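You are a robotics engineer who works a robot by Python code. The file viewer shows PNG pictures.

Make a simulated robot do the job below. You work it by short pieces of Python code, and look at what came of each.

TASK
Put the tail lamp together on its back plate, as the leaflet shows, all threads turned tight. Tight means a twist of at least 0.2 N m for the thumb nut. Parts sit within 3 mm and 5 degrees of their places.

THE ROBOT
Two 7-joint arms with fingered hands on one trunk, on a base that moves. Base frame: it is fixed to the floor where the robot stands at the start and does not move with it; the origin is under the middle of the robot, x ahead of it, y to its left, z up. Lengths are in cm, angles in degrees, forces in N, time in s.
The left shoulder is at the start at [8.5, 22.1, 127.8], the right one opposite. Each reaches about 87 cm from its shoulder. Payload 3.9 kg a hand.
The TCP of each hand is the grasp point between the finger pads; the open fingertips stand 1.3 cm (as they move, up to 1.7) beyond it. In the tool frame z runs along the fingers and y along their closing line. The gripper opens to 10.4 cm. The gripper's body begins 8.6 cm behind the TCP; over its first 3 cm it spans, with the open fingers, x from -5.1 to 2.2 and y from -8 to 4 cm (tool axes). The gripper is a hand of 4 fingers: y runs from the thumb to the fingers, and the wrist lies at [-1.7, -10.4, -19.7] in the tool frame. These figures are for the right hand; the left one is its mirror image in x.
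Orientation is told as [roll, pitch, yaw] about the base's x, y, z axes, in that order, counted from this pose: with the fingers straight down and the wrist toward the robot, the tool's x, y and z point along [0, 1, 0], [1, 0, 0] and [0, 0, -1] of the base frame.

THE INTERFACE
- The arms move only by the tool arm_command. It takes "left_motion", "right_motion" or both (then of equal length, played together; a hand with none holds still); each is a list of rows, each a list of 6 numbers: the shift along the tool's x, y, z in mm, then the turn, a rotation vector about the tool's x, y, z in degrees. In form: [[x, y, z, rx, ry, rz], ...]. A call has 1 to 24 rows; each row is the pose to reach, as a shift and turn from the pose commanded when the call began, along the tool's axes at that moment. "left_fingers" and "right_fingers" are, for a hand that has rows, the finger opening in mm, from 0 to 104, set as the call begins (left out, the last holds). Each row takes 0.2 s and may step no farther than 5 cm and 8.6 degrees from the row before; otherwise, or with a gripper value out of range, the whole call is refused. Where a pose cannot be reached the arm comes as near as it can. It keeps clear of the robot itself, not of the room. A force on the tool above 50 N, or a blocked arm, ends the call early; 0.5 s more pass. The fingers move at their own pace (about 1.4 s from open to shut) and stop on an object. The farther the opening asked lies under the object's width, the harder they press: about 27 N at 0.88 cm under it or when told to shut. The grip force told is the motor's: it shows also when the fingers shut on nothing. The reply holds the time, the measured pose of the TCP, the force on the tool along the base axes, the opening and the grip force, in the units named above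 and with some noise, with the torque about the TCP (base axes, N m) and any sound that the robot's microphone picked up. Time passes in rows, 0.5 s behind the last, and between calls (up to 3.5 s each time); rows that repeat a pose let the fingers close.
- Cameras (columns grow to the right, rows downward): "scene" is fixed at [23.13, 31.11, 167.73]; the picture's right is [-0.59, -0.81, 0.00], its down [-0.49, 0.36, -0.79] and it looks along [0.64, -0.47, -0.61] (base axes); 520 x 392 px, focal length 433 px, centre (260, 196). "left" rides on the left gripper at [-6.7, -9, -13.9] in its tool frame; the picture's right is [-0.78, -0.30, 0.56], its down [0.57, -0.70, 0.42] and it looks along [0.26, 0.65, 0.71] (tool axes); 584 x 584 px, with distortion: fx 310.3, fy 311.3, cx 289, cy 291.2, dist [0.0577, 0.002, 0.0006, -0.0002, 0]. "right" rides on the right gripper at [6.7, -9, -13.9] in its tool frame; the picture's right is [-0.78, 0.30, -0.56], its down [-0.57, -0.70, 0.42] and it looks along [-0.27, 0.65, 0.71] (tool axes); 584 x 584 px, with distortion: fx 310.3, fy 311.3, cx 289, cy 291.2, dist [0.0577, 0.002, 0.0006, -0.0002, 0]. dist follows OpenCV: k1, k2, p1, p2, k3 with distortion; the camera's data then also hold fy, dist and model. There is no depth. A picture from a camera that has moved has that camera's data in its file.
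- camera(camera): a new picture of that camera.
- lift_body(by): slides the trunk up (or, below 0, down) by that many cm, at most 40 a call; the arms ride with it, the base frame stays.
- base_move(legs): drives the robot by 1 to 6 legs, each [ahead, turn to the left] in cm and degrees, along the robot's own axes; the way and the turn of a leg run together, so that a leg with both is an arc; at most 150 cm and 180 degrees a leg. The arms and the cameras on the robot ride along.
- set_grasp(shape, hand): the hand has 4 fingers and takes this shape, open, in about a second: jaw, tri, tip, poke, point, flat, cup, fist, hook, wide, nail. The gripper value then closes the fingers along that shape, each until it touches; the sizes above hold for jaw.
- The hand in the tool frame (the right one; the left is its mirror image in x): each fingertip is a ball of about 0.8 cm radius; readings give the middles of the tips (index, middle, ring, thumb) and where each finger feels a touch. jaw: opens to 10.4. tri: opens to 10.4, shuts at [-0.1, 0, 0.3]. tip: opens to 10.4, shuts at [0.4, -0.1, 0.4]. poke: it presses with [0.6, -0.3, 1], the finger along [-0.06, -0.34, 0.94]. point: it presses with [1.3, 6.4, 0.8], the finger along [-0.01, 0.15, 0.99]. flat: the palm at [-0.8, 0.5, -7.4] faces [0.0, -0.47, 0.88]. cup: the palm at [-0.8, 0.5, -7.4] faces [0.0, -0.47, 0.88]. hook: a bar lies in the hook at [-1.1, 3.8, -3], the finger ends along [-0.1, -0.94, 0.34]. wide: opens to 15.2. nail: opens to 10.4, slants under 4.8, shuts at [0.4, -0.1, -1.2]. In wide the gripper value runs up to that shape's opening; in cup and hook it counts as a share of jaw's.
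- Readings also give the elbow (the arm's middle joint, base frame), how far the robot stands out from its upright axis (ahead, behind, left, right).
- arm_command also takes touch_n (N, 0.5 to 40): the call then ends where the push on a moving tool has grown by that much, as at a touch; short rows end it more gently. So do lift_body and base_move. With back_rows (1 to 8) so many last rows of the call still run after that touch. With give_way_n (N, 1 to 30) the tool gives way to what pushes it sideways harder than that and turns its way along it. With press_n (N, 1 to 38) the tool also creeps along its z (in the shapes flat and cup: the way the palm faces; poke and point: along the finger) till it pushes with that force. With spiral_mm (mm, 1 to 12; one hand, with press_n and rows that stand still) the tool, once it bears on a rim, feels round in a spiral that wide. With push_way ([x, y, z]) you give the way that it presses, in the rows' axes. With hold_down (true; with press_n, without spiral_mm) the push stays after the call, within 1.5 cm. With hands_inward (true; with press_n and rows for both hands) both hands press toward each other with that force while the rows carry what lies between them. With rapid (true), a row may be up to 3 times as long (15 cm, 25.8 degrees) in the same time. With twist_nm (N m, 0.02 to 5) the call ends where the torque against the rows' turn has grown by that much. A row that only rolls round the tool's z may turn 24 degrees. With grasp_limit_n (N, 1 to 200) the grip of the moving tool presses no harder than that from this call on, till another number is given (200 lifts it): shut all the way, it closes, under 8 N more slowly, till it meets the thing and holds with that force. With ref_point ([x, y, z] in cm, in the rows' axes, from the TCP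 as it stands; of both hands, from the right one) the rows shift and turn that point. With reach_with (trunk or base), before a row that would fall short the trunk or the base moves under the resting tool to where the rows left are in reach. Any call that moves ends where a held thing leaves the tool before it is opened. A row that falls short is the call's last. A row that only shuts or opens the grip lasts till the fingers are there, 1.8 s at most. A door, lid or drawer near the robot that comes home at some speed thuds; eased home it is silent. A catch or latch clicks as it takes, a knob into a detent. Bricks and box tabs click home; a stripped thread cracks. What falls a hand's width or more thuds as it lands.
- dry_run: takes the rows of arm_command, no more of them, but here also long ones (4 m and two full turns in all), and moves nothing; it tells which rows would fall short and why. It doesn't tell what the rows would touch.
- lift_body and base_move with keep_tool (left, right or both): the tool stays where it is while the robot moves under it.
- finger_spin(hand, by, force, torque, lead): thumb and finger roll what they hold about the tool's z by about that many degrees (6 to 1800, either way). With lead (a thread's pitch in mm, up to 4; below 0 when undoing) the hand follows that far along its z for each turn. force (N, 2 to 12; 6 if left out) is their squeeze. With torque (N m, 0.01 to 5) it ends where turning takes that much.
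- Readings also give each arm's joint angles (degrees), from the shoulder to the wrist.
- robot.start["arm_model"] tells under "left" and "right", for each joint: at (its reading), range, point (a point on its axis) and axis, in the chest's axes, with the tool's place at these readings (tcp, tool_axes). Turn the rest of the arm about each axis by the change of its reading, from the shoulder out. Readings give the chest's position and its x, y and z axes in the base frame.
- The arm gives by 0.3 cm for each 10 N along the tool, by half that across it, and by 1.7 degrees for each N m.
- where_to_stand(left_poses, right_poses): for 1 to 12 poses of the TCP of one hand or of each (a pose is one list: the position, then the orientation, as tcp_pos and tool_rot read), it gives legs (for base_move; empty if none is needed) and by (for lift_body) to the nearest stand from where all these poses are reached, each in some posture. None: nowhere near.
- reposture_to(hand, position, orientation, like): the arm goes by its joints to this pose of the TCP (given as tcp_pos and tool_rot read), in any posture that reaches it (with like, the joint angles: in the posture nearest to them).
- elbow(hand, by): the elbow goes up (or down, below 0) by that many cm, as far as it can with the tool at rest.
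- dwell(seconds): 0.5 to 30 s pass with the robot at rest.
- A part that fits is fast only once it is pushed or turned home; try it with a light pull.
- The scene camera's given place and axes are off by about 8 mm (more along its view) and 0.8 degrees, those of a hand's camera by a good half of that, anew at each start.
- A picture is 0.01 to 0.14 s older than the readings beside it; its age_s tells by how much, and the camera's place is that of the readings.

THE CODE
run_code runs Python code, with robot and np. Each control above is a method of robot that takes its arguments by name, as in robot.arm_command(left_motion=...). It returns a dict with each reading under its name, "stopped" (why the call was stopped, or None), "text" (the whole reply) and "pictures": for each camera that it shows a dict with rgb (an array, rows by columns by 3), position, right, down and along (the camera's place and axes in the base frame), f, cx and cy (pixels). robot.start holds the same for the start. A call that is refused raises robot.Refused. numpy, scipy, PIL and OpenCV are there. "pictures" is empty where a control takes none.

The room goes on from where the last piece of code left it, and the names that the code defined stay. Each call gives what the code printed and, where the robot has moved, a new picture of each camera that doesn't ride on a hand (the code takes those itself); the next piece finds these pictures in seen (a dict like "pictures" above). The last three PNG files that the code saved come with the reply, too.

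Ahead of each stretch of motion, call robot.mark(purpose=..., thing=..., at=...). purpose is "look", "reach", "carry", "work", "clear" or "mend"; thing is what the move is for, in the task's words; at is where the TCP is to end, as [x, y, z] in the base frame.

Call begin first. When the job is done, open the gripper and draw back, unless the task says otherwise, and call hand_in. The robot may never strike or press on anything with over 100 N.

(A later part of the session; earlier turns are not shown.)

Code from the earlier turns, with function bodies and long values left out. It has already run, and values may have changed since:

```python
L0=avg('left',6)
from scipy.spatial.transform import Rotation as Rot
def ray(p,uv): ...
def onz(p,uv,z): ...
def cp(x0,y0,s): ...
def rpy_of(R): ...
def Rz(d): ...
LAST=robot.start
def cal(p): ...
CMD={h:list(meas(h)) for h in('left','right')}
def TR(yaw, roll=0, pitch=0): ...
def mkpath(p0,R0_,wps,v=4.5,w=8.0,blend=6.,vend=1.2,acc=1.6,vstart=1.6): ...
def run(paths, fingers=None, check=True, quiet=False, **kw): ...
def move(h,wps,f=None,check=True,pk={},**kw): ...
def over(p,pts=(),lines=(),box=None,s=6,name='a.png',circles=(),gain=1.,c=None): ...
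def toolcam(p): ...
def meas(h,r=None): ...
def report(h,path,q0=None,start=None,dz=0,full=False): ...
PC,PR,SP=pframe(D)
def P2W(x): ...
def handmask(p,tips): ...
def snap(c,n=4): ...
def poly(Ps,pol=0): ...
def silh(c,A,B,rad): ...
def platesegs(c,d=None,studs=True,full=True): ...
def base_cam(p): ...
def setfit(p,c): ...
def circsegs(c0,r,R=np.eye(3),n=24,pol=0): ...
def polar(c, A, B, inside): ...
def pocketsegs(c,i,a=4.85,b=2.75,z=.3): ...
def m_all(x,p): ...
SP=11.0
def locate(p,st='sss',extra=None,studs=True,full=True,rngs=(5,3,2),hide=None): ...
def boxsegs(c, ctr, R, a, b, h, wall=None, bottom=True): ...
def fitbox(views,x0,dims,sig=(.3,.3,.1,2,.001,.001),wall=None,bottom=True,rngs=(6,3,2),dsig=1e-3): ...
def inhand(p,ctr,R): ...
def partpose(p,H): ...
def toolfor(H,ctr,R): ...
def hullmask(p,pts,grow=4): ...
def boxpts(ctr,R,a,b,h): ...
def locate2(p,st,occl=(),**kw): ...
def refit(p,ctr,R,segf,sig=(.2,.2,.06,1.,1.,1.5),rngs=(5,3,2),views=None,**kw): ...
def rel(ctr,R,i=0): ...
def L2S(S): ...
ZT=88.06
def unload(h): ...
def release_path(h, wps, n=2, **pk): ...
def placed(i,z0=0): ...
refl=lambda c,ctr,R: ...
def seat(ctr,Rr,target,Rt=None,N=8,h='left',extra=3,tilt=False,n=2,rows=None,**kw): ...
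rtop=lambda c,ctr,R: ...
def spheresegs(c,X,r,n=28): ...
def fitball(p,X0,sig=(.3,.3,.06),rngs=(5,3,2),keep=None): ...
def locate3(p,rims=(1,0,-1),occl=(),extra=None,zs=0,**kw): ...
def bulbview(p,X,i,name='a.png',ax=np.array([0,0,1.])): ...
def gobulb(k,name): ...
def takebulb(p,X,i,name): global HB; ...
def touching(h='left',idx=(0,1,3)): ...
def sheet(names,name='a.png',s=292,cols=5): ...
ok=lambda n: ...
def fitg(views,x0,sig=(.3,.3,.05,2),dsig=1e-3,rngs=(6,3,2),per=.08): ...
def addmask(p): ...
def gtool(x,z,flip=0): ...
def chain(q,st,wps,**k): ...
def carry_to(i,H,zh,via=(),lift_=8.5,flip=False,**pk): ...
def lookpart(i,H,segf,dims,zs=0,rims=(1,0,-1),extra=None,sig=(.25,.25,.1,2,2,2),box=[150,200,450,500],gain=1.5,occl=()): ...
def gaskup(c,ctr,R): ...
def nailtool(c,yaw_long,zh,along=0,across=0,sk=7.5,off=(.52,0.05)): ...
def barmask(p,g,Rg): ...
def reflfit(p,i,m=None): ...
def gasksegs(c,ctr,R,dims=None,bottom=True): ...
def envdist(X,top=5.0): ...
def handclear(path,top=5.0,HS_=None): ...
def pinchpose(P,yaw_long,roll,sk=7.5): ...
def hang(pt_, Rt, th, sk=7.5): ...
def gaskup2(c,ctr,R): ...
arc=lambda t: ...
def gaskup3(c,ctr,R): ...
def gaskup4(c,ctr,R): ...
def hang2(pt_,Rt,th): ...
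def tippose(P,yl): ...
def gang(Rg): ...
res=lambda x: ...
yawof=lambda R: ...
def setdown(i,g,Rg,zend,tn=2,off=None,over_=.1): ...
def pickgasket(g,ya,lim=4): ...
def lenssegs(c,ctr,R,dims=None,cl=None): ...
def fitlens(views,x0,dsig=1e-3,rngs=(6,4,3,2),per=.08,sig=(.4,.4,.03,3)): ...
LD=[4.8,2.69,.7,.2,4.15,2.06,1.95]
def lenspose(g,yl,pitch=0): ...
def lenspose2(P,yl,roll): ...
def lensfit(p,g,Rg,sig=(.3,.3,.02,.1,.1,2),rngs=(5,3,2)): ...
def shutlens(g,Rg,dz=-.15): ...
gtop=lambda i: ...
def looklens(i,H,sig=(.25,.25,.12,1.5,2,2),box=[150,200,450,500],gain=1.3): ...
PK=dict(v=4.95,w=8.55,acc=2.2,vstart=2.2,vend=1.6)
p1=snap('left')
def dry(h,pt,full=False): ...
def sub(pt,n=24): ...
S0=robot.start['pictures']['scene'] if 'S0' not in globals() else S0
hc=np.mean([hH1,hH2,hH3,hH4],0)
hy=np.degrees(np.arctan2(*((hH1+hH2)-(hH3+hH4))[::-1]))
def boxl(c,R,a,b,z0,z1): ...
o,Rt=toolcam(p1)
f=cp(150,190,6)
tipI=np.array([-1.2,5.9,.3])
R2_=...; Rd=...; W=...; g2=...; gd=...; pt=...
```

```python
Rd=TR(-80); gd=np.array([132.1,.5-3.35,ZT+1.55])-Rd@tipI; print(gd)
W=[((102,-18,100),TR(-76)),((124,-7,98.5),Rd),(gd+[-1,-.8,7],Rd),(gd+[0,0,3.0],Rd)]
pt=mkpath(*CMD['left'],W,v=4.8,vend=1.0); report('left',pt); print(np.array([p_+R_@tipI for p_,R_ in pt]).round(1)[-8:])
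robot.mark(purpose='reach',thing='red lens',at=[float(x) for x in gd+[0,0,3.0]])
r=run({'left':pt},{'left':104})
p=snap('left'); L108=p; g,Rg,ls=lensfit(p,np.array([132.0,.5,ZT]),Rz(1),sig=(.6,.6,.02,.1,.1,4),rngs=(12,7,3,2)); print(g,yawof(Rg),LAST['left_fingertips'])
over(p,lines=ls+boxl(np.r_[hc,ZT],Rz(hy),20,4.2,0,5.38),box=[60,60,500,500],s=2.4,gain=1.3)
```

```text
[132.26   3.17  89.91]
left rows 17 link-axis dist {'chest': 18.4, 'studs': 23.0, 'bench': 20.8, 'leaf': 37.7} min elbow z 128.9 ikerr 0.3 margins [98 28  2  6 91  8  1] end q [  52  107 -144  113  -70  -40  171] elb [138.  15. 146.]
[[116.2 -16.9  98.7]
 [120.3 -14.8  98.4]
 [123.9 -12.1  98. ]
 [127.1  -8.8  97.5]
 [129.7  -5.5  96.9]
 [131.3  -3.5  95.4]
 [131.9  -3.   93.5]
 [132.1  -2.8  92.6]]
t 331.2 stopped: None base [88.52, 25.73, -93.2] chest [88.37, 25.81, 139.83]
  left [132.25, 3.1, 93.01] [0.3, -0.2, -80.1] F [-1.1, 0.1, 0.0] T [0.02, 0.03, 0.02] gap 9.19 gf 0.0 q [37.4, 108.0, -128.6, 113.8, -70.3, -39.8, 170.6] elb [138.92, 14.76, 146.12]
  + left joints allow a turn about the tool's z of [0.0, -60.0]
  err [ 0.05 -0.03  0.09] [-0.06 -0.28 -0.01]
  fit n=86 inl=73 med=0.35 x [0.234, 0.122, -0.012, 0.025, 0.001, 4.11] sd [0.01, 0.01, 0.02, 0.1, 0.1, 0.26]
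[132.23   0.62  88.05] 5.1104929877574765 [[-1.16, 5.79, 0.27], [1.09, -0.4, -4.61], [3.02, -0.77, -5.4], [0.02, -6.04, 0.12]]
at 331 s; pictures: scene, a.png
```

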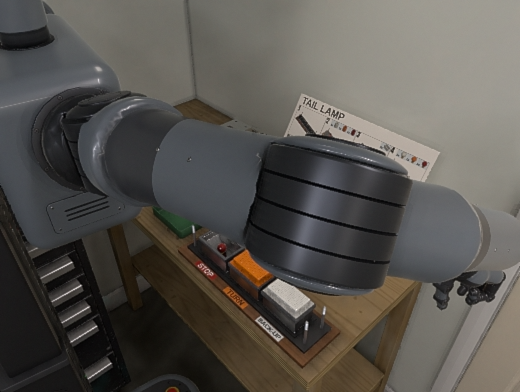

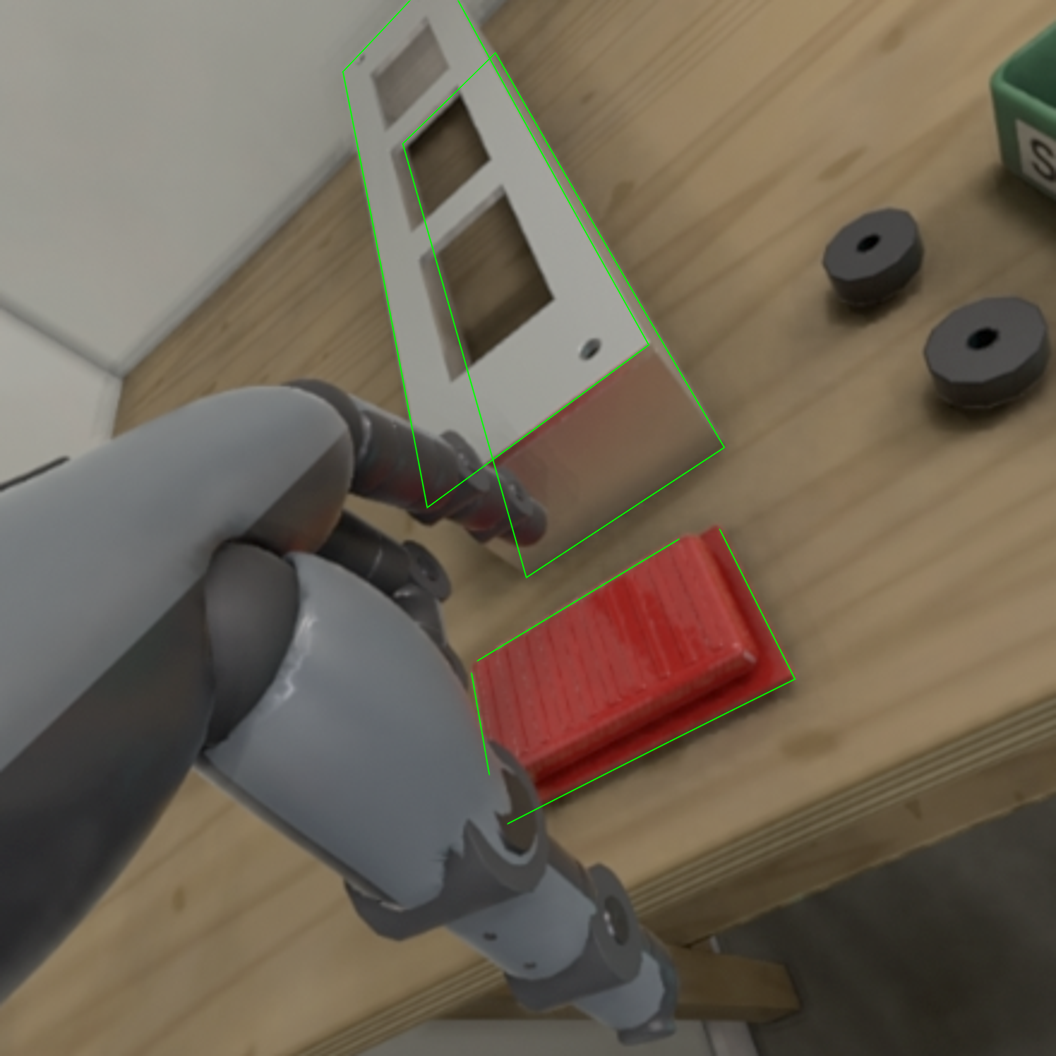

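```python
f=cp(60,60,2.4); print('edge',onz(p,f(1050,695),ZT),onz(p,f(650,880),ZT))
Rd=TR(yawof(Rg)-81); tipI=np.array(LAST['left_fingertips'][0])
gd=g+Rg@np.array([.45,-3.3,1.6])-Rd@tipI; print(gd)
robot.mark(purpose='work',thing='red lens',at=[float(x) for x in gd])
r=move('left',[(gd+[0,0,1.2],Rd),(gd,Rd),(gd-Rd[:,1]*.55,Rd)],touch_n=4,pk=dict(v=.7,blend=.15,vend=.4,vstart=.7,acc=.2))
p=snap('left'); g,Rg,ls=lensfit(p,g,Rg,rngs=(7,4,2)); a,Ra=meas('left'); print(g,yawof(Rg),[(Rg.T@(a+Ra@np.array(t)-g)).round(2) for t in LAST['left_fingertips']])
over(p,lines=ls,box=[150,200,450,500],s=3.4,gain=1.3)
```

```text
edge [122.85   5.18  88.06] [133.05   6.3   88.06]
[132.69   3.27  89.92]
rows 6
t 333.1 stopped: None base [88.52, 25.73, -93.2] chest [88.38, 25.8, 139.83]
  left [132.52, 3.64, 89.93] [0.2, -0.2, -75.9] F [0.4, 0.3, -0.2] T [0.01, 0.0, 0.03] gap 9.19 gf 0.1 q [27.6, 101.2, -121.3, 110.0, -64.0, -44.3, 170.8] elb [139.11, 13.96, 143.11]
  + left joints allow a turn about the tool's z of [0.0, -140.0]
  err [ 0.08 -0.02  0.09] [-0.07 -0.17  0.01]
  fit n=74 inl=67 med=0.26 x [0.055, 0.129, -0.011, 0.022, -0.004, 0.12] sd [0.02, 0.02, 0.02, 0.1, 0.1, 0.27]
[132.29   0.75  88.04] 5.2306858558511875 [array([ 0.37, -2.91,  1.7 ]), array([1.62, 3.56, 6.57]), array([3.47, 4.23, 7.37]), array([-0.3 ,  8.96,  1.83])]
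at 333 s; pictures: scene, a.png
```

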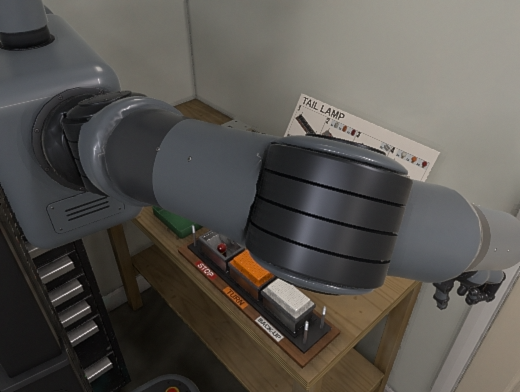

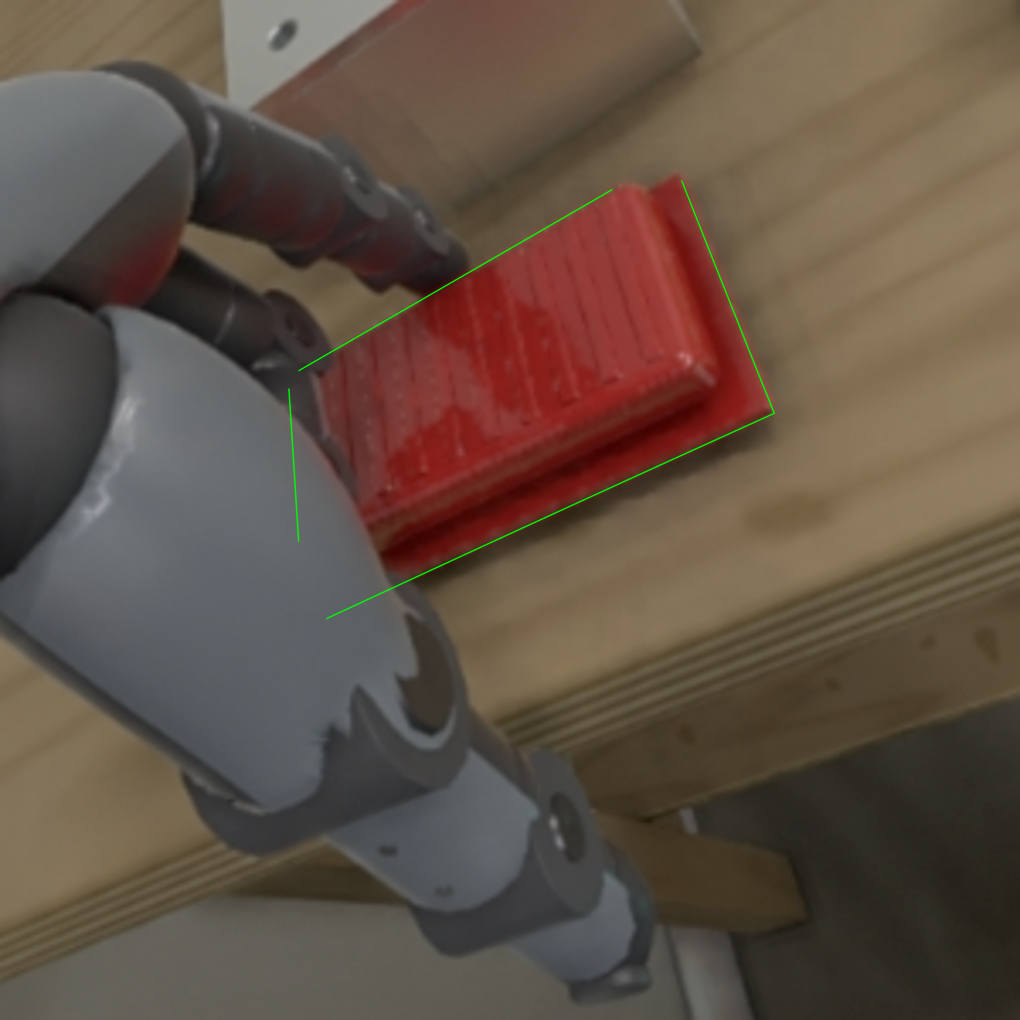

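```python
p0,R_=CMD['left']
r=run({'left':[(p0-R_[:,1]*s,R_) for s in (.15,.3,.3,.3)]},{'left':48},check=False)
p=snap('left'); g1=g-R_[:,1]*1.8; g,Rg,ls=lensfit(p,g1,Rg,sig=(.6,.8,.02,.1,.1,6),rngs=(16,10,5,3,2)); a,Ra=meas('left'); print(g,yawof(Rg),[(Rg.T@(a+Ra@np.array(t)-g)).round(2) for t in LAST['left_fingertips']])
nH=Rz(hy)[:,0]; print('to housing',(g-np.r_[hc,ZT])@nH-20)
over(p,lines=ls,box=[150,200,450,500],s=3.4,gain=1.3)
```

```text
t 336.7 stopped: None base [88.52, 25.73, -93.2] chest [88.38, 25.8, 139.82]
  left [132.42, 4.05, 89.9] [0.2, -0.2, -75.9] F [0.0, -0.1, -0.5] T [0.0, 0.03, -0.02] gap 5.44 gf 1.1 q [27.1, 100.9, -121.4, 110.0, -64.2, -45.0, 170.9] elb [138.93, 13.74, 142.71]
  + left_mean force [0.38, 0.09, 0.05]
  + right_mean force [0.02, -0.3, -0.05]
  + left joints allow a turn about the tool's z of [0.0, -140.0]
  err [-0.08  0.05 -0.09] [-0.1  -0.17  0.  ]
  fit n=30 inl=21 med=0.51 x [0.258, 0.055, -0.0, 0.001, -0.001, -9.526] sd [0.02, 0.03, 0.02, 0.1, 0.1, 0.54]
[132.11   2.55  88.04] -4.295807739294449 [array([ 0.26, -1.79,  2.55]), array([1.1 , 2.33, 6.44]), array([2.81, 3.29, 7.24]), array([-1.01,  4.83,  2.72])]
to housing 7.64623546841359
at 337 s; pictures: scene, a.png
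```

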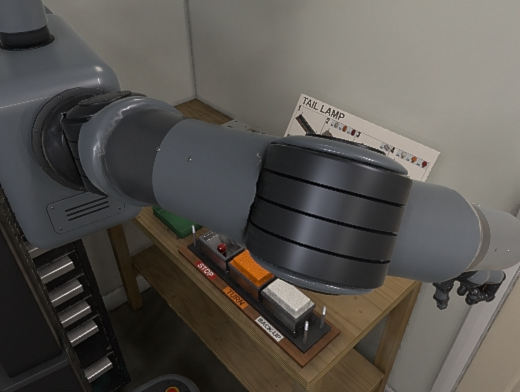

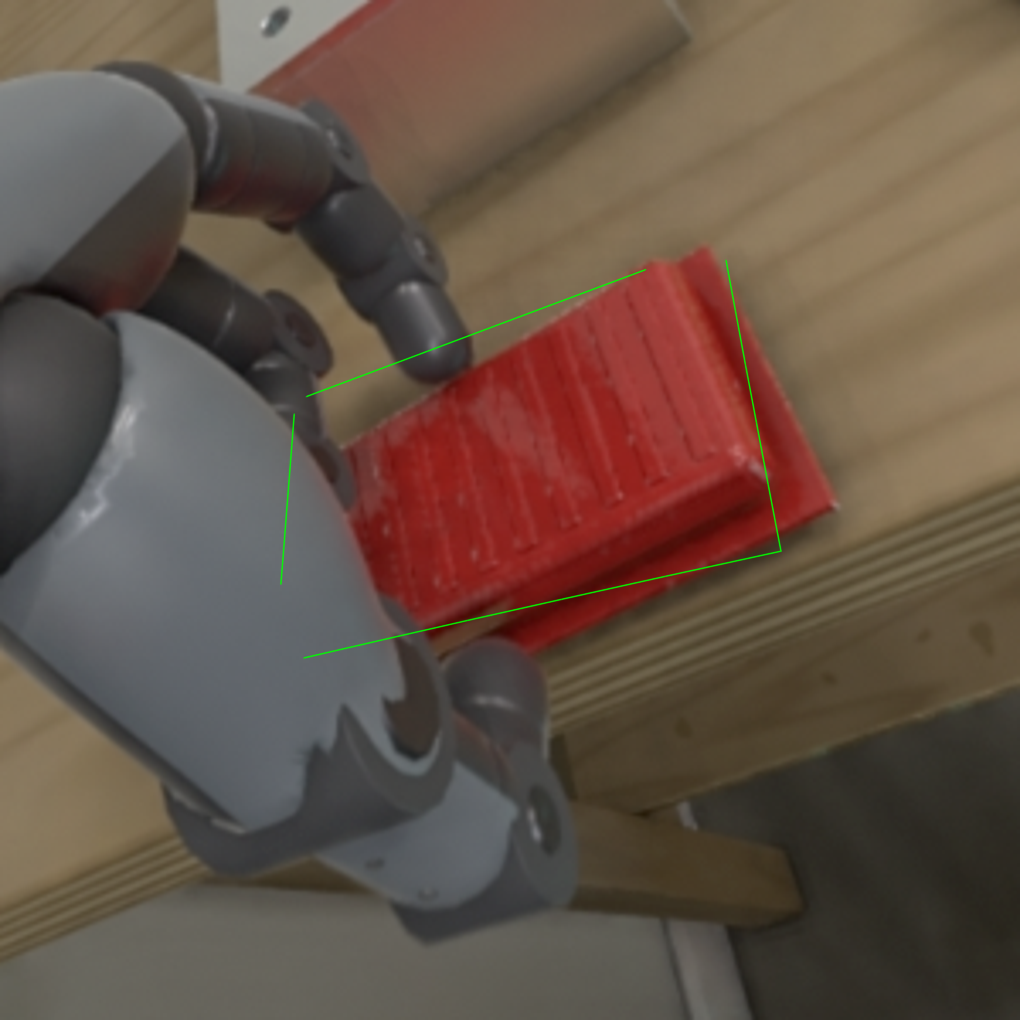

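```python
f=cp(150,200,3.4); c1=onz(p,f(835,505),ZT+.7); c2=onz(p,f(710,247),ZT+.7); c3=onz(p,f(540,652),ZT+.7)
yl=np.degrees(np.arctan2(*(c3-c1)[1::-1])); print(c1,c2,np.linalg.norm(c1-c2),yl,np.degrees(np.arctan2(*(c1-c2)[1::-1]))-90)
g1=c1+Rz(yl)@[4.8,-2.7,-.7]
p=snap('left'); g,Rg,ls=lensfit(p,g1,Rz(yl),sig=(.3,.3,.02,.1,.1,3),rngs=(5,3,2)); a,Ra=meas('left'); print(g,yawof(Rg),[(Rg.T@(a+Ra@np.array(t)-g)).round(2) for t in LAST['left_fingertips']])
print('to housing',(g-np.r_[hc,ZT])@nH-20, LAST['left_finger_gap'],LAST['left_fingertips'],LAST['left_touch'])
over(p,lines=ls,box=[150,200,450,500],s=3.4,gain=1.3)
```

```text
[126.89   5.34  88.76] [127.6    0.24  88.76] 5.145060470275688 9.103699862549318 7.861803083285096
  fit n=69 inl=53 med=0.44 x [0.18, 0.141, -0.01, 0.016, -0.002, 0.685] sd [0.02, 0.02, 0.02, 0.1, 0.1, 0.29]
[132.24   3.58  88.05] 9.788220884505966 [array([-0.49, -2.79,  2.54]), array([1.33, 1.  , 6.43]), array([3.22, 1.52, 7.23]), array([-0.11,  3.94,  2.71])]
Traceback (most recent call last):
  File "code223", line 5, in <module>
    print('to housing',(g-np.r_[hc,ZT])@nH-20, LAST['left_finger_gap'],LAST['left_fingertips'],LAST['left_touch'])
                                                                                               ~~~~^^^^^^^^^^^^^^
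KeyError: 'left_touch'
at 337 s; pictures: none, as the robot has not moved
```

```python
print('to housing',(g-np.r_[hc,ZT])@nH-20, LAST['left_finger_gap'],LAST['left_fingertips'])
rr=robot.camera(camera='left'); print(rr['text'][:900])
over(p,lines=ls,box=[150,200,450,500],s=3.4,gain=1.3)
```

```text
to housing 8.649531884320169 5.44 [[-1.02, 3.23, -0.71], [1.09, -0.4, -4.61], [3.02, -0.77, -5.4], [-0.13, -3.45, -0.9]]
taken
at 337 s; pictures: a.png
```

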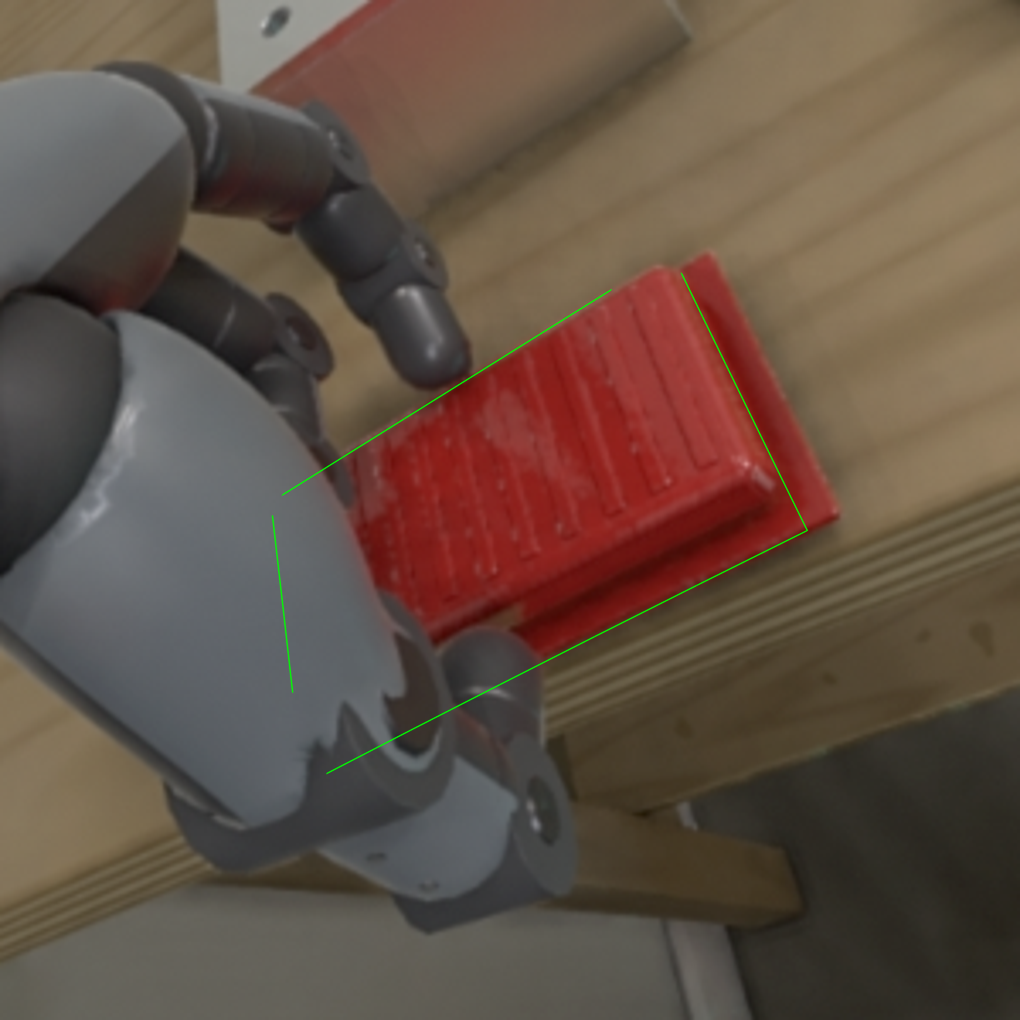

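```python
print(LD)
c1=onz(p,f(841,517),ZT+.7); c2=onz(p,f(710,252),ZT+.7); c3=onz(p,f(545,655),ZT+.7)
yl=np.degrees(np.arctan2(*(c3-c1)[1::-1])); print(c1,c2,np.linalg.norm(c1-c2),yl,np.degrees(np.arctan2(*(c1-c2)[1::-1]))-90)
g1=c1+Rz(yl)@[4.8,-2.7,-.7]; print(g1)
ls=L2S(lenssegs(cal(p),g1,Rz(yl),cl=Rz(yl).T@(cal(p)['position']-g1)))
over(p,lines=ls+boxl(g1,Rz(yl),4.8,2.7,.7,.7),box=[150,200,450,500],s=3.4,gain=1.3)
g,Rg,ls=lensfit(p,g1,Rz(yl),sig=(.2,.2,.2,3,3,3),rngs=(3,2)); print(g,Rot.from_matrix(Rg).as_euler('xyz',degrees=True))
over(p,lines=ls,box=[150,200,450,500],s=3.4,gain=1.3,name='b.png')
```

```text
[4.8, 2.69, 0.7, 0.2, 4.15, 2.06, 1.95]
[126.86   5.53  88.76] [127.62   0.34  88.76] 5.246502047036197 7.813842644475844 8.283047578665858
[131.99   3.51  88.06]
  fit n=72 inl=66 med=0.16 x [0.009, 0.004, -0.097, 1.922, -0.267, 1.464] sd [0.04, 0.1, 0.13, 1.7, 0.83, 0.53]
[132.     3.52  87.96] [ 1.86 -0.55  9.27]
at 337 s; pictures: a.png, b.png
```

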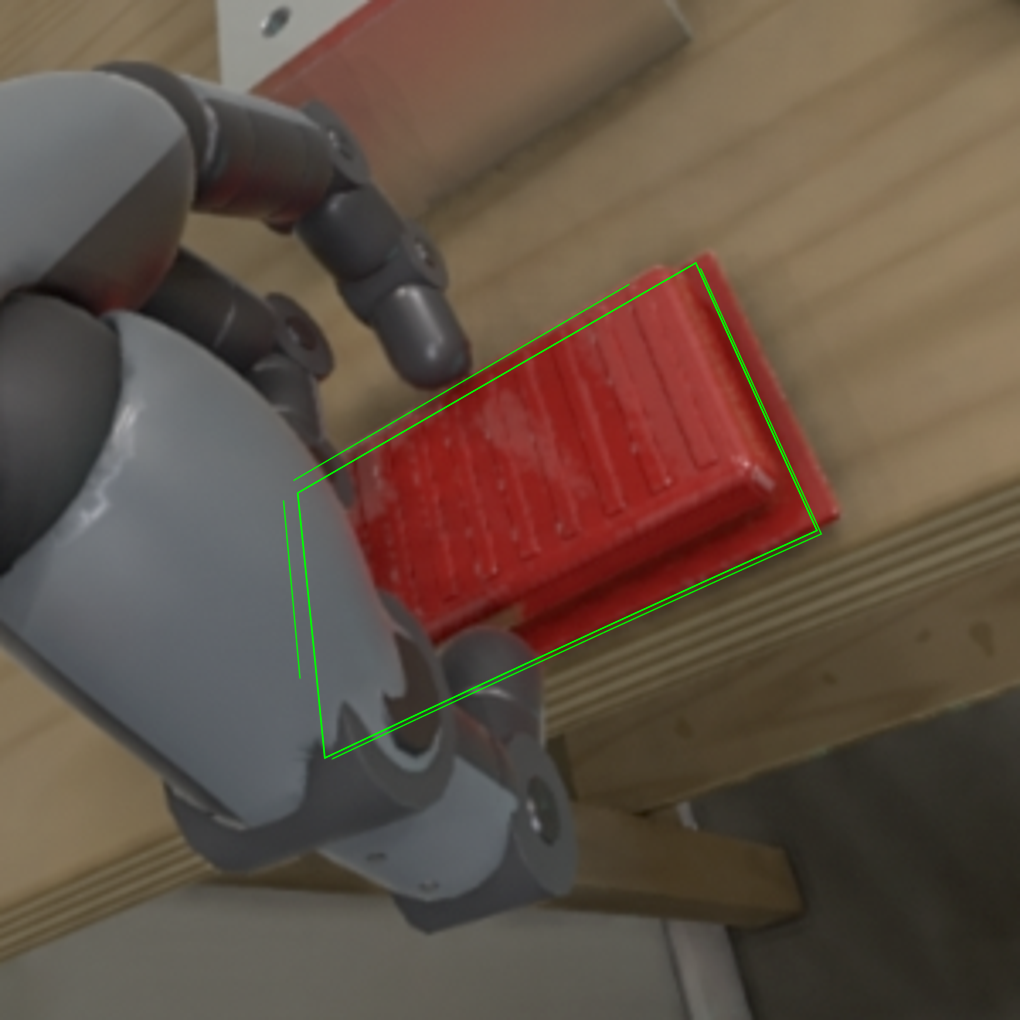

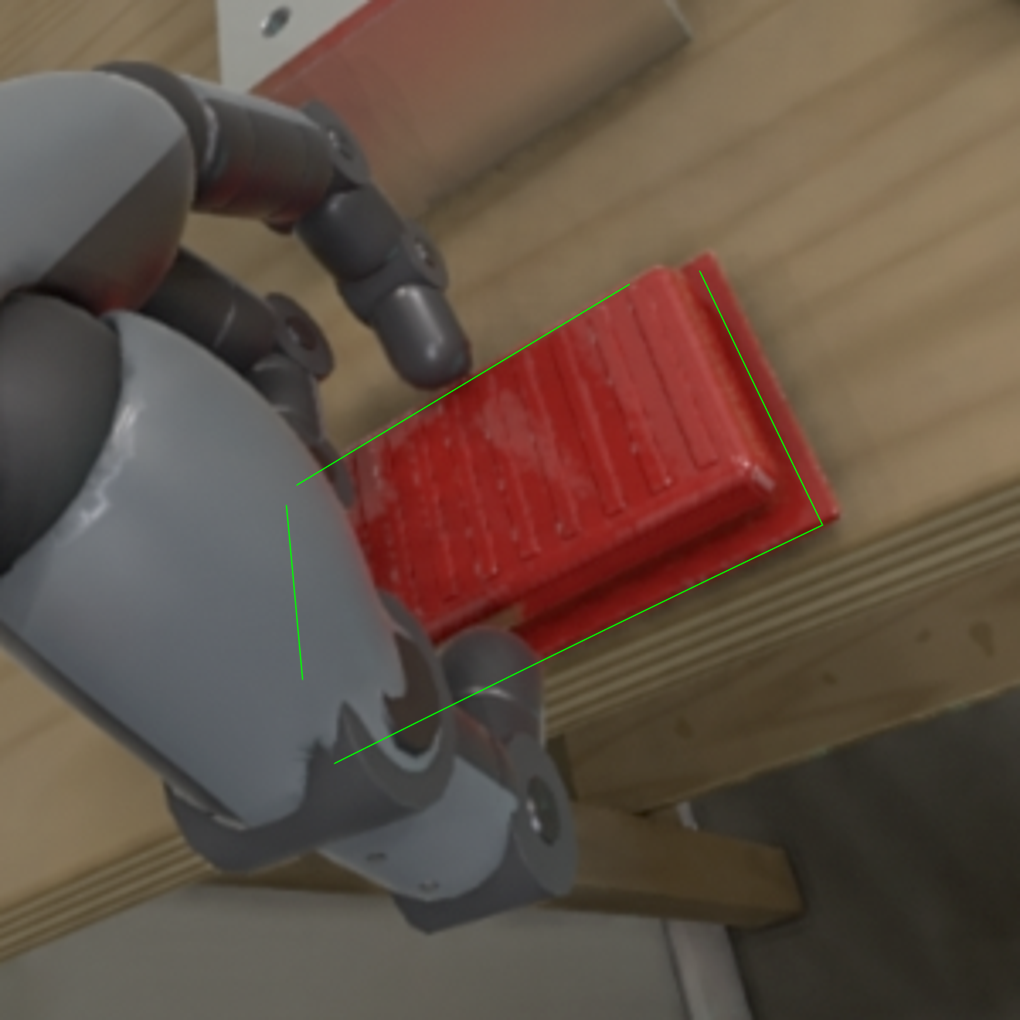

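```python
c_=cal(p); c1=onz(c_,f(841,517),ZT+.6); c2=onz(c_,f(710,252),ZT+.7); c3=onz(c_,f(545,655),ZT+.6)
yl=np.degrees(np.arctan2(*(c3-c1)[1::-1])); print(c1,c2,np.linalg.norm(c1-c2),yl,np.degrees(np.arctan2(*(c1-c2)[1::-1]))-90)
g1=c1+Rz(yl)@[4.8,-2.7,-.6]; print(g1)
g,Rg,ls=lensfit(p,g1,Rz(yl),sig=(.2,.2,.1,3,3,3),rngs=(3,2)); print(g,Rot.from_matrix(Rg).as_euler('xyz',degrees=True))
g,Rg,ls=lensfit(p,g1,Rz(yl),rngs=(3,2)); print(g,yawof(Rg),[(Rg.T@(a+Ra@np.array(t)-g)).round(2) for t in LAST['left_fingertips']],'to housing',(g-np.r_[hc,ZT])@nH-20)
print('edge',onz(c_,f(1020,485),ZT),onz(c_,f(550,690),ZT))
over(p,lines=ls,box=[150,200,450,500],s=3.4,gain=1.3)
```

```text
[126.49   5.41  88.66] [127.29   0.1   88.76] 5.3712153301746755 8.264223526965544 8.587940173921993
[131.63   3.43  88.06]
  fit n=80 inl=73 med=0.18 x [0.044, 0.073, -0.05, 2.539, -0.304, 1.035] sd [0.03, 0.07, 0.09, 1.21, 0.73, 0.42]
[131.67   3.5   88.01] [ 2.46 -0.69  9.28]
  fit n=79 inl=57 med=0.36 x [0.045, 0.012, -0.008, 0.014, -0.007, 0.234] sd [0.01, 0.02, 0.02, 0.1, 0.1, 0.26]
[131.67   3.44  88.05] 8.498313078686992 [array([ 0.15, -2.75,  2.53]), array([1.89, 1.08, 6.43]), array([3.77, 1.64, 7.22]), array([0.38, 3.99, 2.71])] to housing 8.579286995160636
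edge [124.14   5.47  88.06] [132.04   6.55  88.06]
at 337 s; pictures: a.png
```

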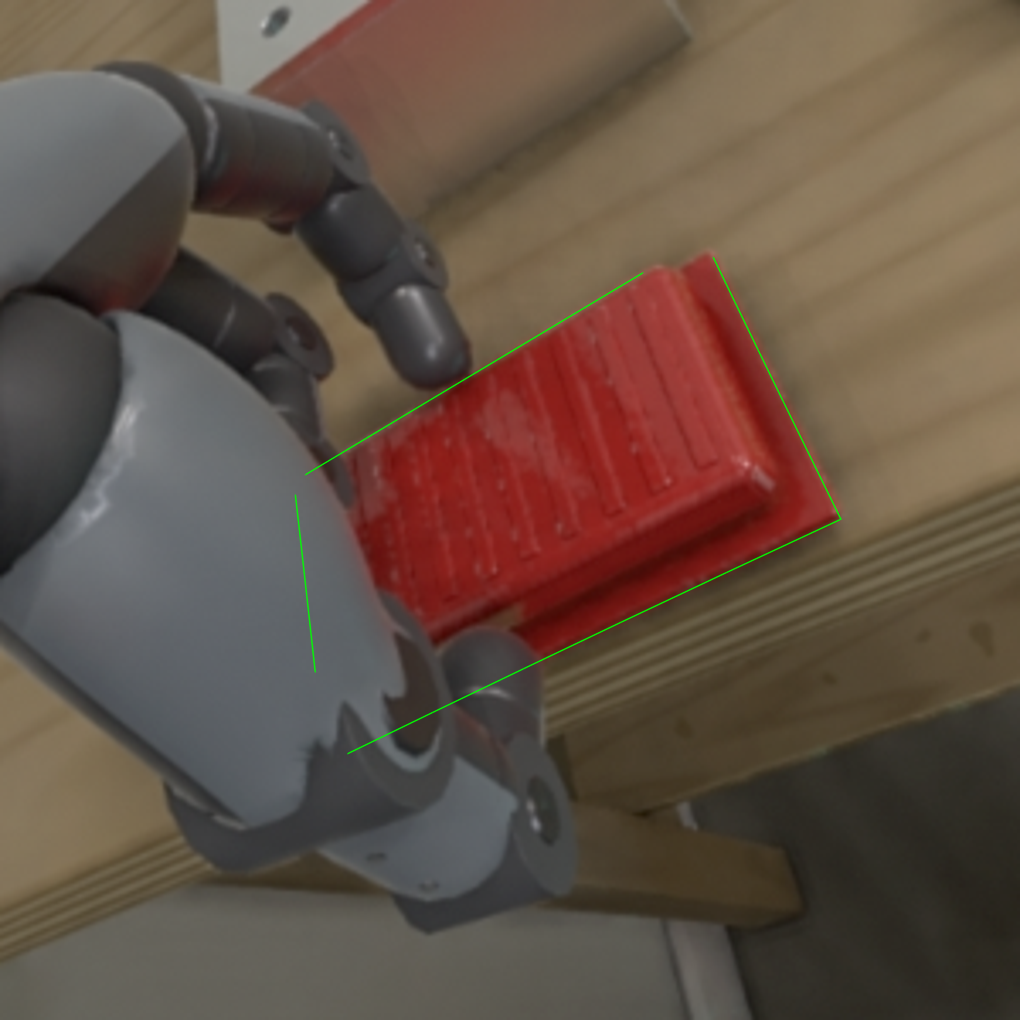

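```python
go,Ro=lenspose(g,yawof(Rg),-1.5); go=go-Rg[:,1]*.05; print(go,rpy_of(Ro),CMD['left'][0])
robot.mark(purpose='reach',thing='red lens',at=[float(x) for x in go])
r=move('left',[(go+[0,0,1.2],Ro),(go,Ro)],touch_n=4,pk=dict(v=.5,blend=.3,vend=.3,vstart=.5,acc=.2))
p=snap('left'); g,Rg,ls=lensfit(p,g,Rg,rngs=(6,3,2)); print(g,yawof(Rg),LAST['left_fingertips']); a,Ra=meas('left'); print([(Rg.T@(a+Ra@np.array(t)-g)).round(2) for t in LAST['left_fingertips']]); over(p,lines=ls,box=[180,240,420,480],s=4,gain=1.3)
```

```text
[132.21   3.38  88.56] [ -0.23  -1.48 -72.5 ] [132.48   4.11  89.91]
rows 5
t 338.2 stopped: None base [88.52, 25.73, -93.2] chest [88.38, 25.79, 139.82]
  left [132.08, 3.33, 88.45] [-0.4, -1.7, -72.5] F [-0.3, -0.2, -0.2] T [0.0, 0.02, 0.02] gap 4.84 gf 0.0 q [25.8, 96.8, -120.8, 108.5, -59.3, -48.8, 170.7] elb [138.86, 13.01, 141.23]
  + left joints allow a turn about the tool's z of [10.0, -140.0]
  err [-0.08 -0.01 -0.11] [-0.1  -0.03  0.05]
  fit n=50 inl=45 med=0.28 x [-0.037, 0.095, 0.0, -0.002, -0.003, 0.257] sd [0.01, 0.02, 0.02, 0.1, 0.1, 0.3]
[131.64   3.54  88.05] 8.7549636752687 [[-1.06, 3.09, -1.12], [1.1, -0.38, -4.53], [3.02, -0.77, -5.4], [-0.16, -3.17, -1.27]]
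[array([-0.12, -3.42,  1.62]), array([1.48, 0.43, 4.92]), array([3.32, 1.13, 5.77]), array([-0.19,  2.9 ,  1.59])]
at 338 s; pictures: scene, a.png
```

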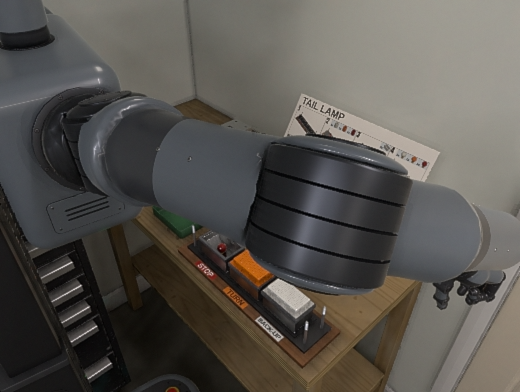

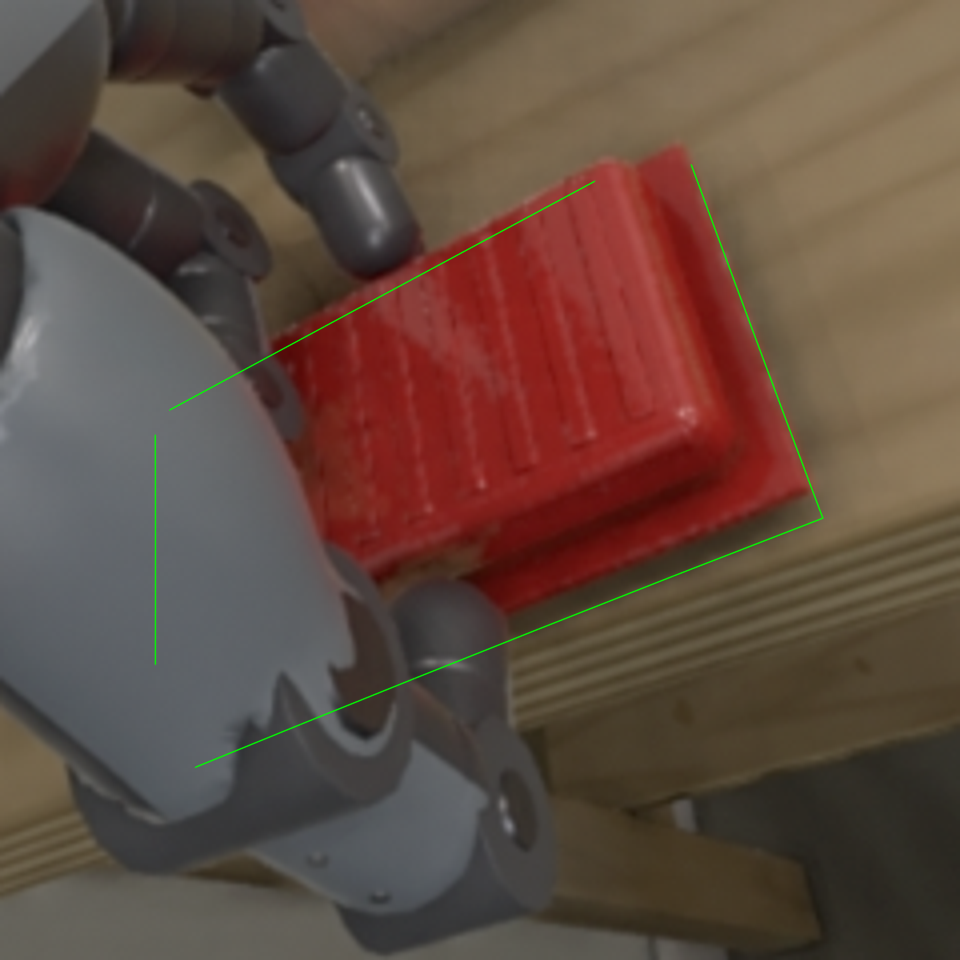

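```python
g=g-Rg[:,1]*.38
p,Hh=shutlens(g,Rg,dz=0.0); print(Hh[0],LAST['left_touch'],LAST['left_gripper_force'],LAST['left_wrist_force'])
a,Ra=CMD['left']
pp,Rp=toolfor(Hh,P2W([SP,0,5.5]),PR); print(pp,rpy_of(Rp))
pv,_=toolfor(Hh,P2W([SP+2,-8,8.3]),PR)
pt=mkpath(a,Ra,[(a+[0,0,5.5],Ra),((127,-2,97.5),Ra),((106,-17,98.5),TR(-74)),(pv,Rp),(pp+[0,0,2.2],Rp),(pp,Rp)],v=4.9,w=8,vstart=.9,vend=.6,acc=1.3)
print(len(pt)); q=report('left',pt); print(np.array([p_ for p_,_ in pt]).round(1)); dry('left',pt)
```

```text
t 339.8 stopped: None base [88.52, 25.73, -93.2] chest [88.39, 25.79, 139.82]
  left [132.09, 3.35, 88.45] [-0.3, -1.6, -72.5] F [0.0, 0.5, 0.0] T [0.01, 0.04, -0.03] gap 3.97 gf 7.9 q [25.8, 96.8, -120.8, 108.6, -59.3, -48.8, 170.6] elb [138.86, 13.01, 141.23]
  + left_mean force [0.03, -0.11, -0.11]
  + left_touch [[-0.83, 2.04, -1.14], None, None, [-0.07, -2.19, -1.26]]
  + right_mean force [0.02, 0.04, -0.02]
  + left joints allow a turn about the tool's z of [10.0, -140.0]
  err [-0.03  0.02 -0.05] [-0.03 -0.02  0.06]
  fit n=66 inl=58 med=0.25 x [0.089, 0.145, -0.063, 0.465, 0.065, -0.75] sd [0.02, 0.03, 0.04, 0.46, 0.43, 0.29]
[[-1.01, 2.57, -1.18], [1.09, -0.34, -5.52], [2.97, -0.63, -6.16], [-0.05, -2.79, -1.32]] [131.78   3.31  87.99] 8.005162166786535 [array([-0.12, -2.07,  1.69]), array([-0.07,  2.23,  1.66])]
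[-0.36 -0.04  0.47] [[-0.83, 2.04, -1.14], None, None, [-0.07, -2.19, -1.26]] 7.9 [0.0, 0.5, 0.0]
[88.53 -6.17 96.08] [ -0.22  -1.55 -73.96]
17
left rows 17 link-axis dist {'chest': 14.6, 'studs': 20.9, 'bench': 18.0, 'leaf': 37.6} min elbow z 122.9 ikerr 0.0 margins [ 92  35  26   6 102   8   1] end q [  47   33 -108  125    5 -104  134] elb [120.  -5. 123.]
[[132.2   3.4  89.4]
 [132.1   3.4  91.6]
 [131.1   2.3  94.6]
 [128.1  -0.8  96.6]
 [124.4  -3.9  97.6]
 [120.4  -6.7  97.8]
 [116.4  -9.5  98. ]
 [112.5 -12.4  98.2]
 [108.4 -15.   98.4]
 [103.6 -16.1  98.6]
 [ 98.8 -15.5  98.7]
 [ 94.1 -14.3  98.8]
 [ 90.8 -11.7  98.7]
 [ 89.5  -8.7  98.5]
 [ 88.7  -6.5  98.1]
 [ 88.5  -6.2  96.7]
 [ 88.5  -6.2  96.1]]
every row is in reach
at 340 s; pictures: scene, a.png
```

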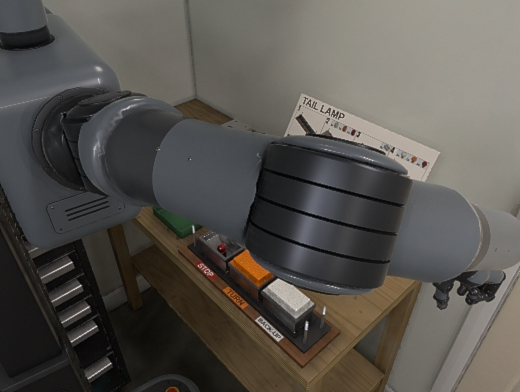

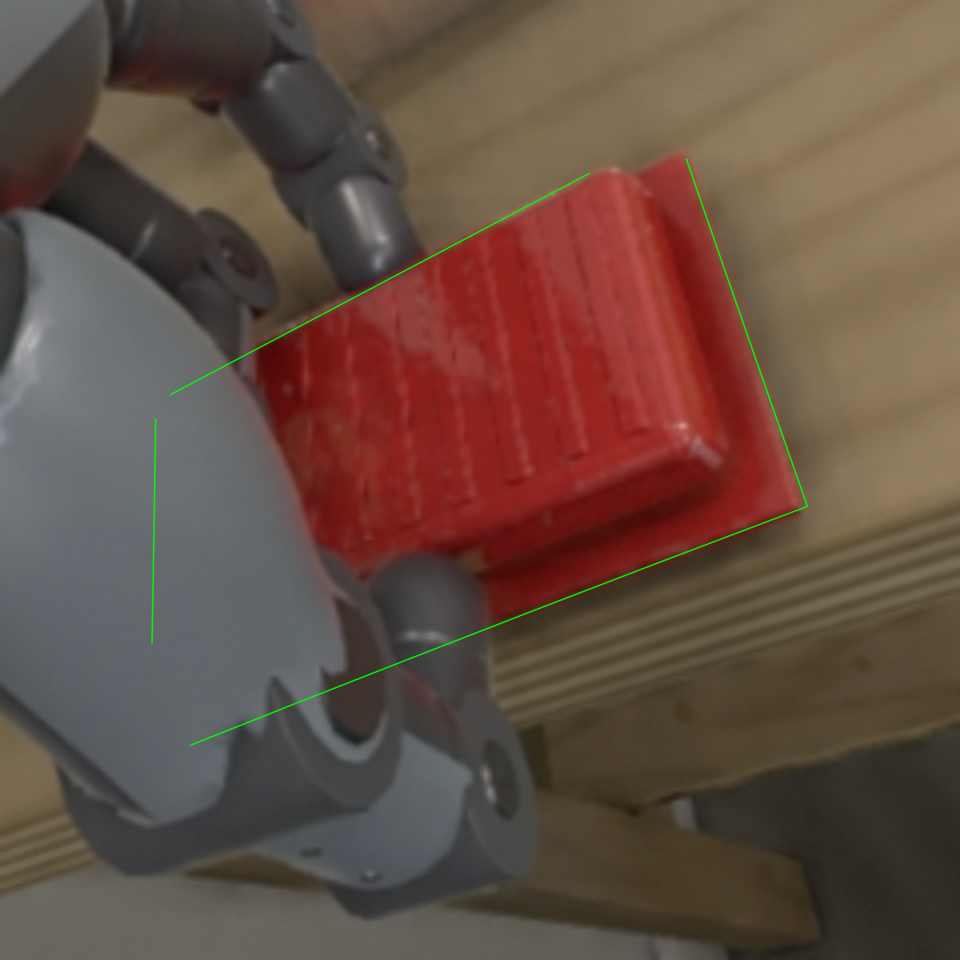

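```python
robot.mark(purpose='carry',thing='red lens',at=[float(x) for x in pp])
r=run({'left':pt})
p,g,Rg=looklens(1,Hh)
```

```text
t 343.6 stopped: None base [88.52, 25.73, -93.2] chest [88.43, 25.87, 139.61]
  left [88.62, -6.23, 96.15] [-0.4, -1.4, -74.1] F [0.2, 0.3, -0.7] T [0.0, 0.0, 0.02] gap 3.89 gf 7.8 q [46.6, 33.7, -107.2, 125.6, 4.6, -104.5, 133.6] elb [119.98, -4.59, 122.63]
  + left_touch [[-0.88, 2.16, -1.19], None, None, [-0.14, -2.23, -1.17]]
  + left joints allow a turn about the tool's z of [310.0, -30.0]
  err [-0.   -0.08  0.23] [-0.    0.15 -0.17]
  fit n=183 inl=150 med=0.18 x [-0.066, 0.04, -0.106, -0.127, 0.058, -0.096] sd [0.03, 0.02, 0.03, 0.06, 0.07, 0.05]
  fit n=67 inl=63 med=0.11 x [-0.065, 0.022, -0.014, 0.004, -0.018, 0.309] sd [0.03, 0.06, 0.08, 1.11, 0.68, 0.4]
  part in plate frame [-0.05  0.08  5.78] rot [0.1 0.2 0.2]
  in hand [-0.42 -0.08  0.49] [-0.36 -0.04  0.47]
at 344 s; pictures: scene, a.png
```

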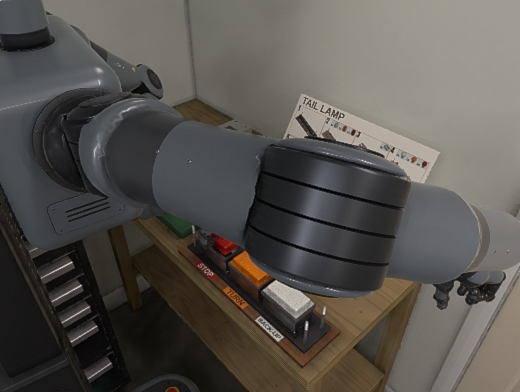

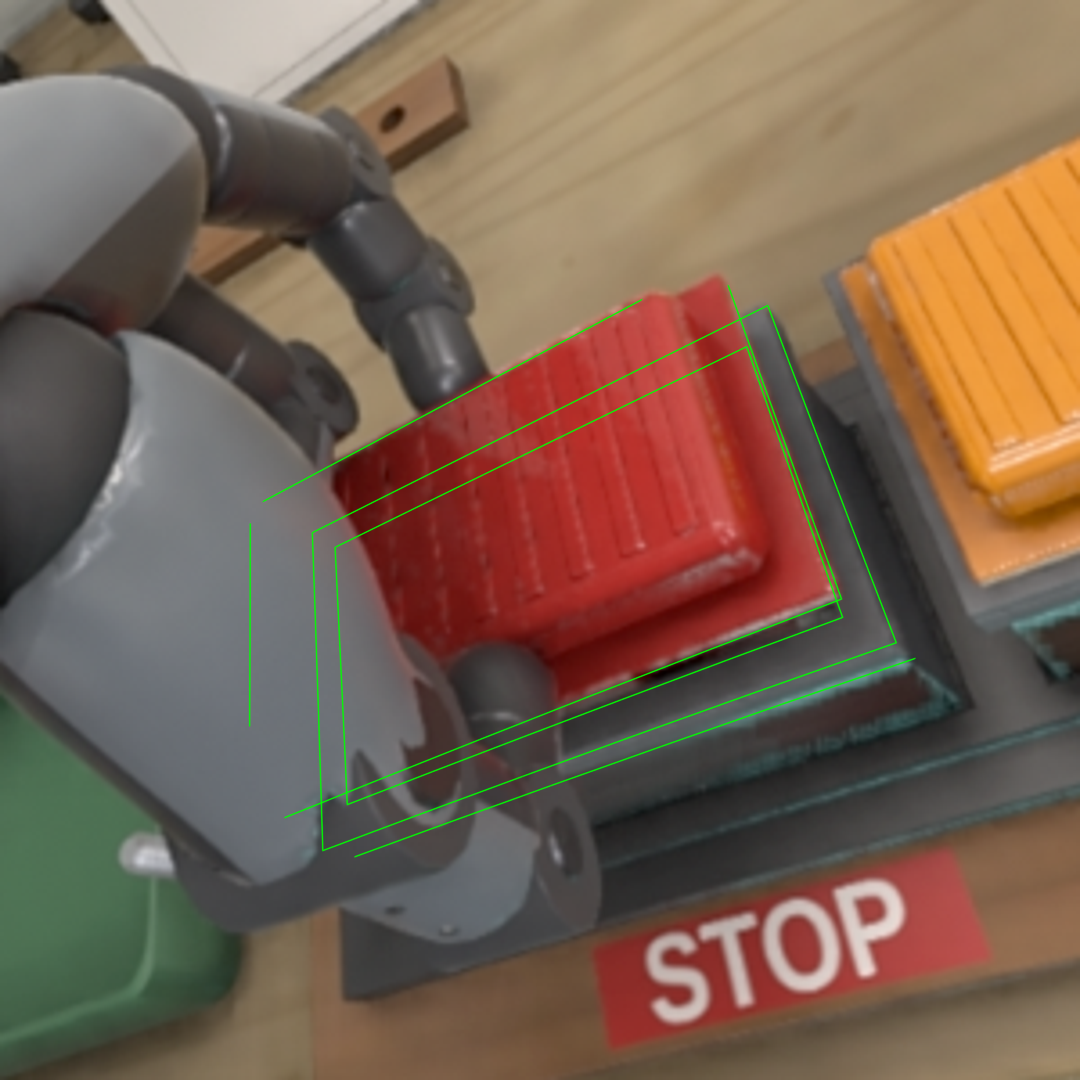

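```python
Hh=inhand(p,g,Rg)
r=setdown(1,g,Rg,4.37,tn=3,off=PR@np.array([.06,0,0]))
p,g,Rg=looklens(1,Hh)
```

```text
rows 5
t 345.2 stopped: stopped in row 5 (left hand): the force on the tool changed by as much as was asked; the commanded pose now lies on the row's line, as far along as the tool got base [88.52, 25.73, -93.2] chest [88.41, 25.84, 139.66]
  left [88.66, -6.31, 95.18] [-0.4, -1.4, -74.1] F [0.4, 0.6, 1.2] T [0.07, 0.02, 0.03] gap 3.9 gf 7.5 q [46.7, 33.4, -108.3, 123.8, 4.4, -102.8, 134.5] elb [119.87, -4.55, 122.75]
  + left_touch [[-0.84, 2.05, -1.15], None, None, [-0.26, -2.28, -1.06]]
  + left joints allow a turn about the tool's z of [310.0, -20.0]
  + stopped in row 5 (left hand) the force on the tool changed by as much as was asked; the commanded pose now lies on the row's line, as far along as the tool got
  went [ 0.2  -0.03 -1.18] wanted [ 0.11 -0.08 -1.41]
  fit n=232 inl=231 med=0.14 x [0.021, -0.051, -0.149, -0.052, 0.018, -0.103] sd [0.03, 0.02, 0.02, 0.06, 0.06, 0.04]
  fit n=67 inl=67 med=0.15 x [-0.027, -0.017, -0.001, 0.405, 2.068, -0.039] sd [0.03, 0.06, 0.08, 1.06, 0.64, 0.38]
  part in plate frame [-0.01 -0.02  4.64] rot [0.8 2.3 0.2]
  in hand [-0.45 -0.07  0.49] [-0.42 -0.08  0.49]
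at 345 s; pictures: scene, a.png
```

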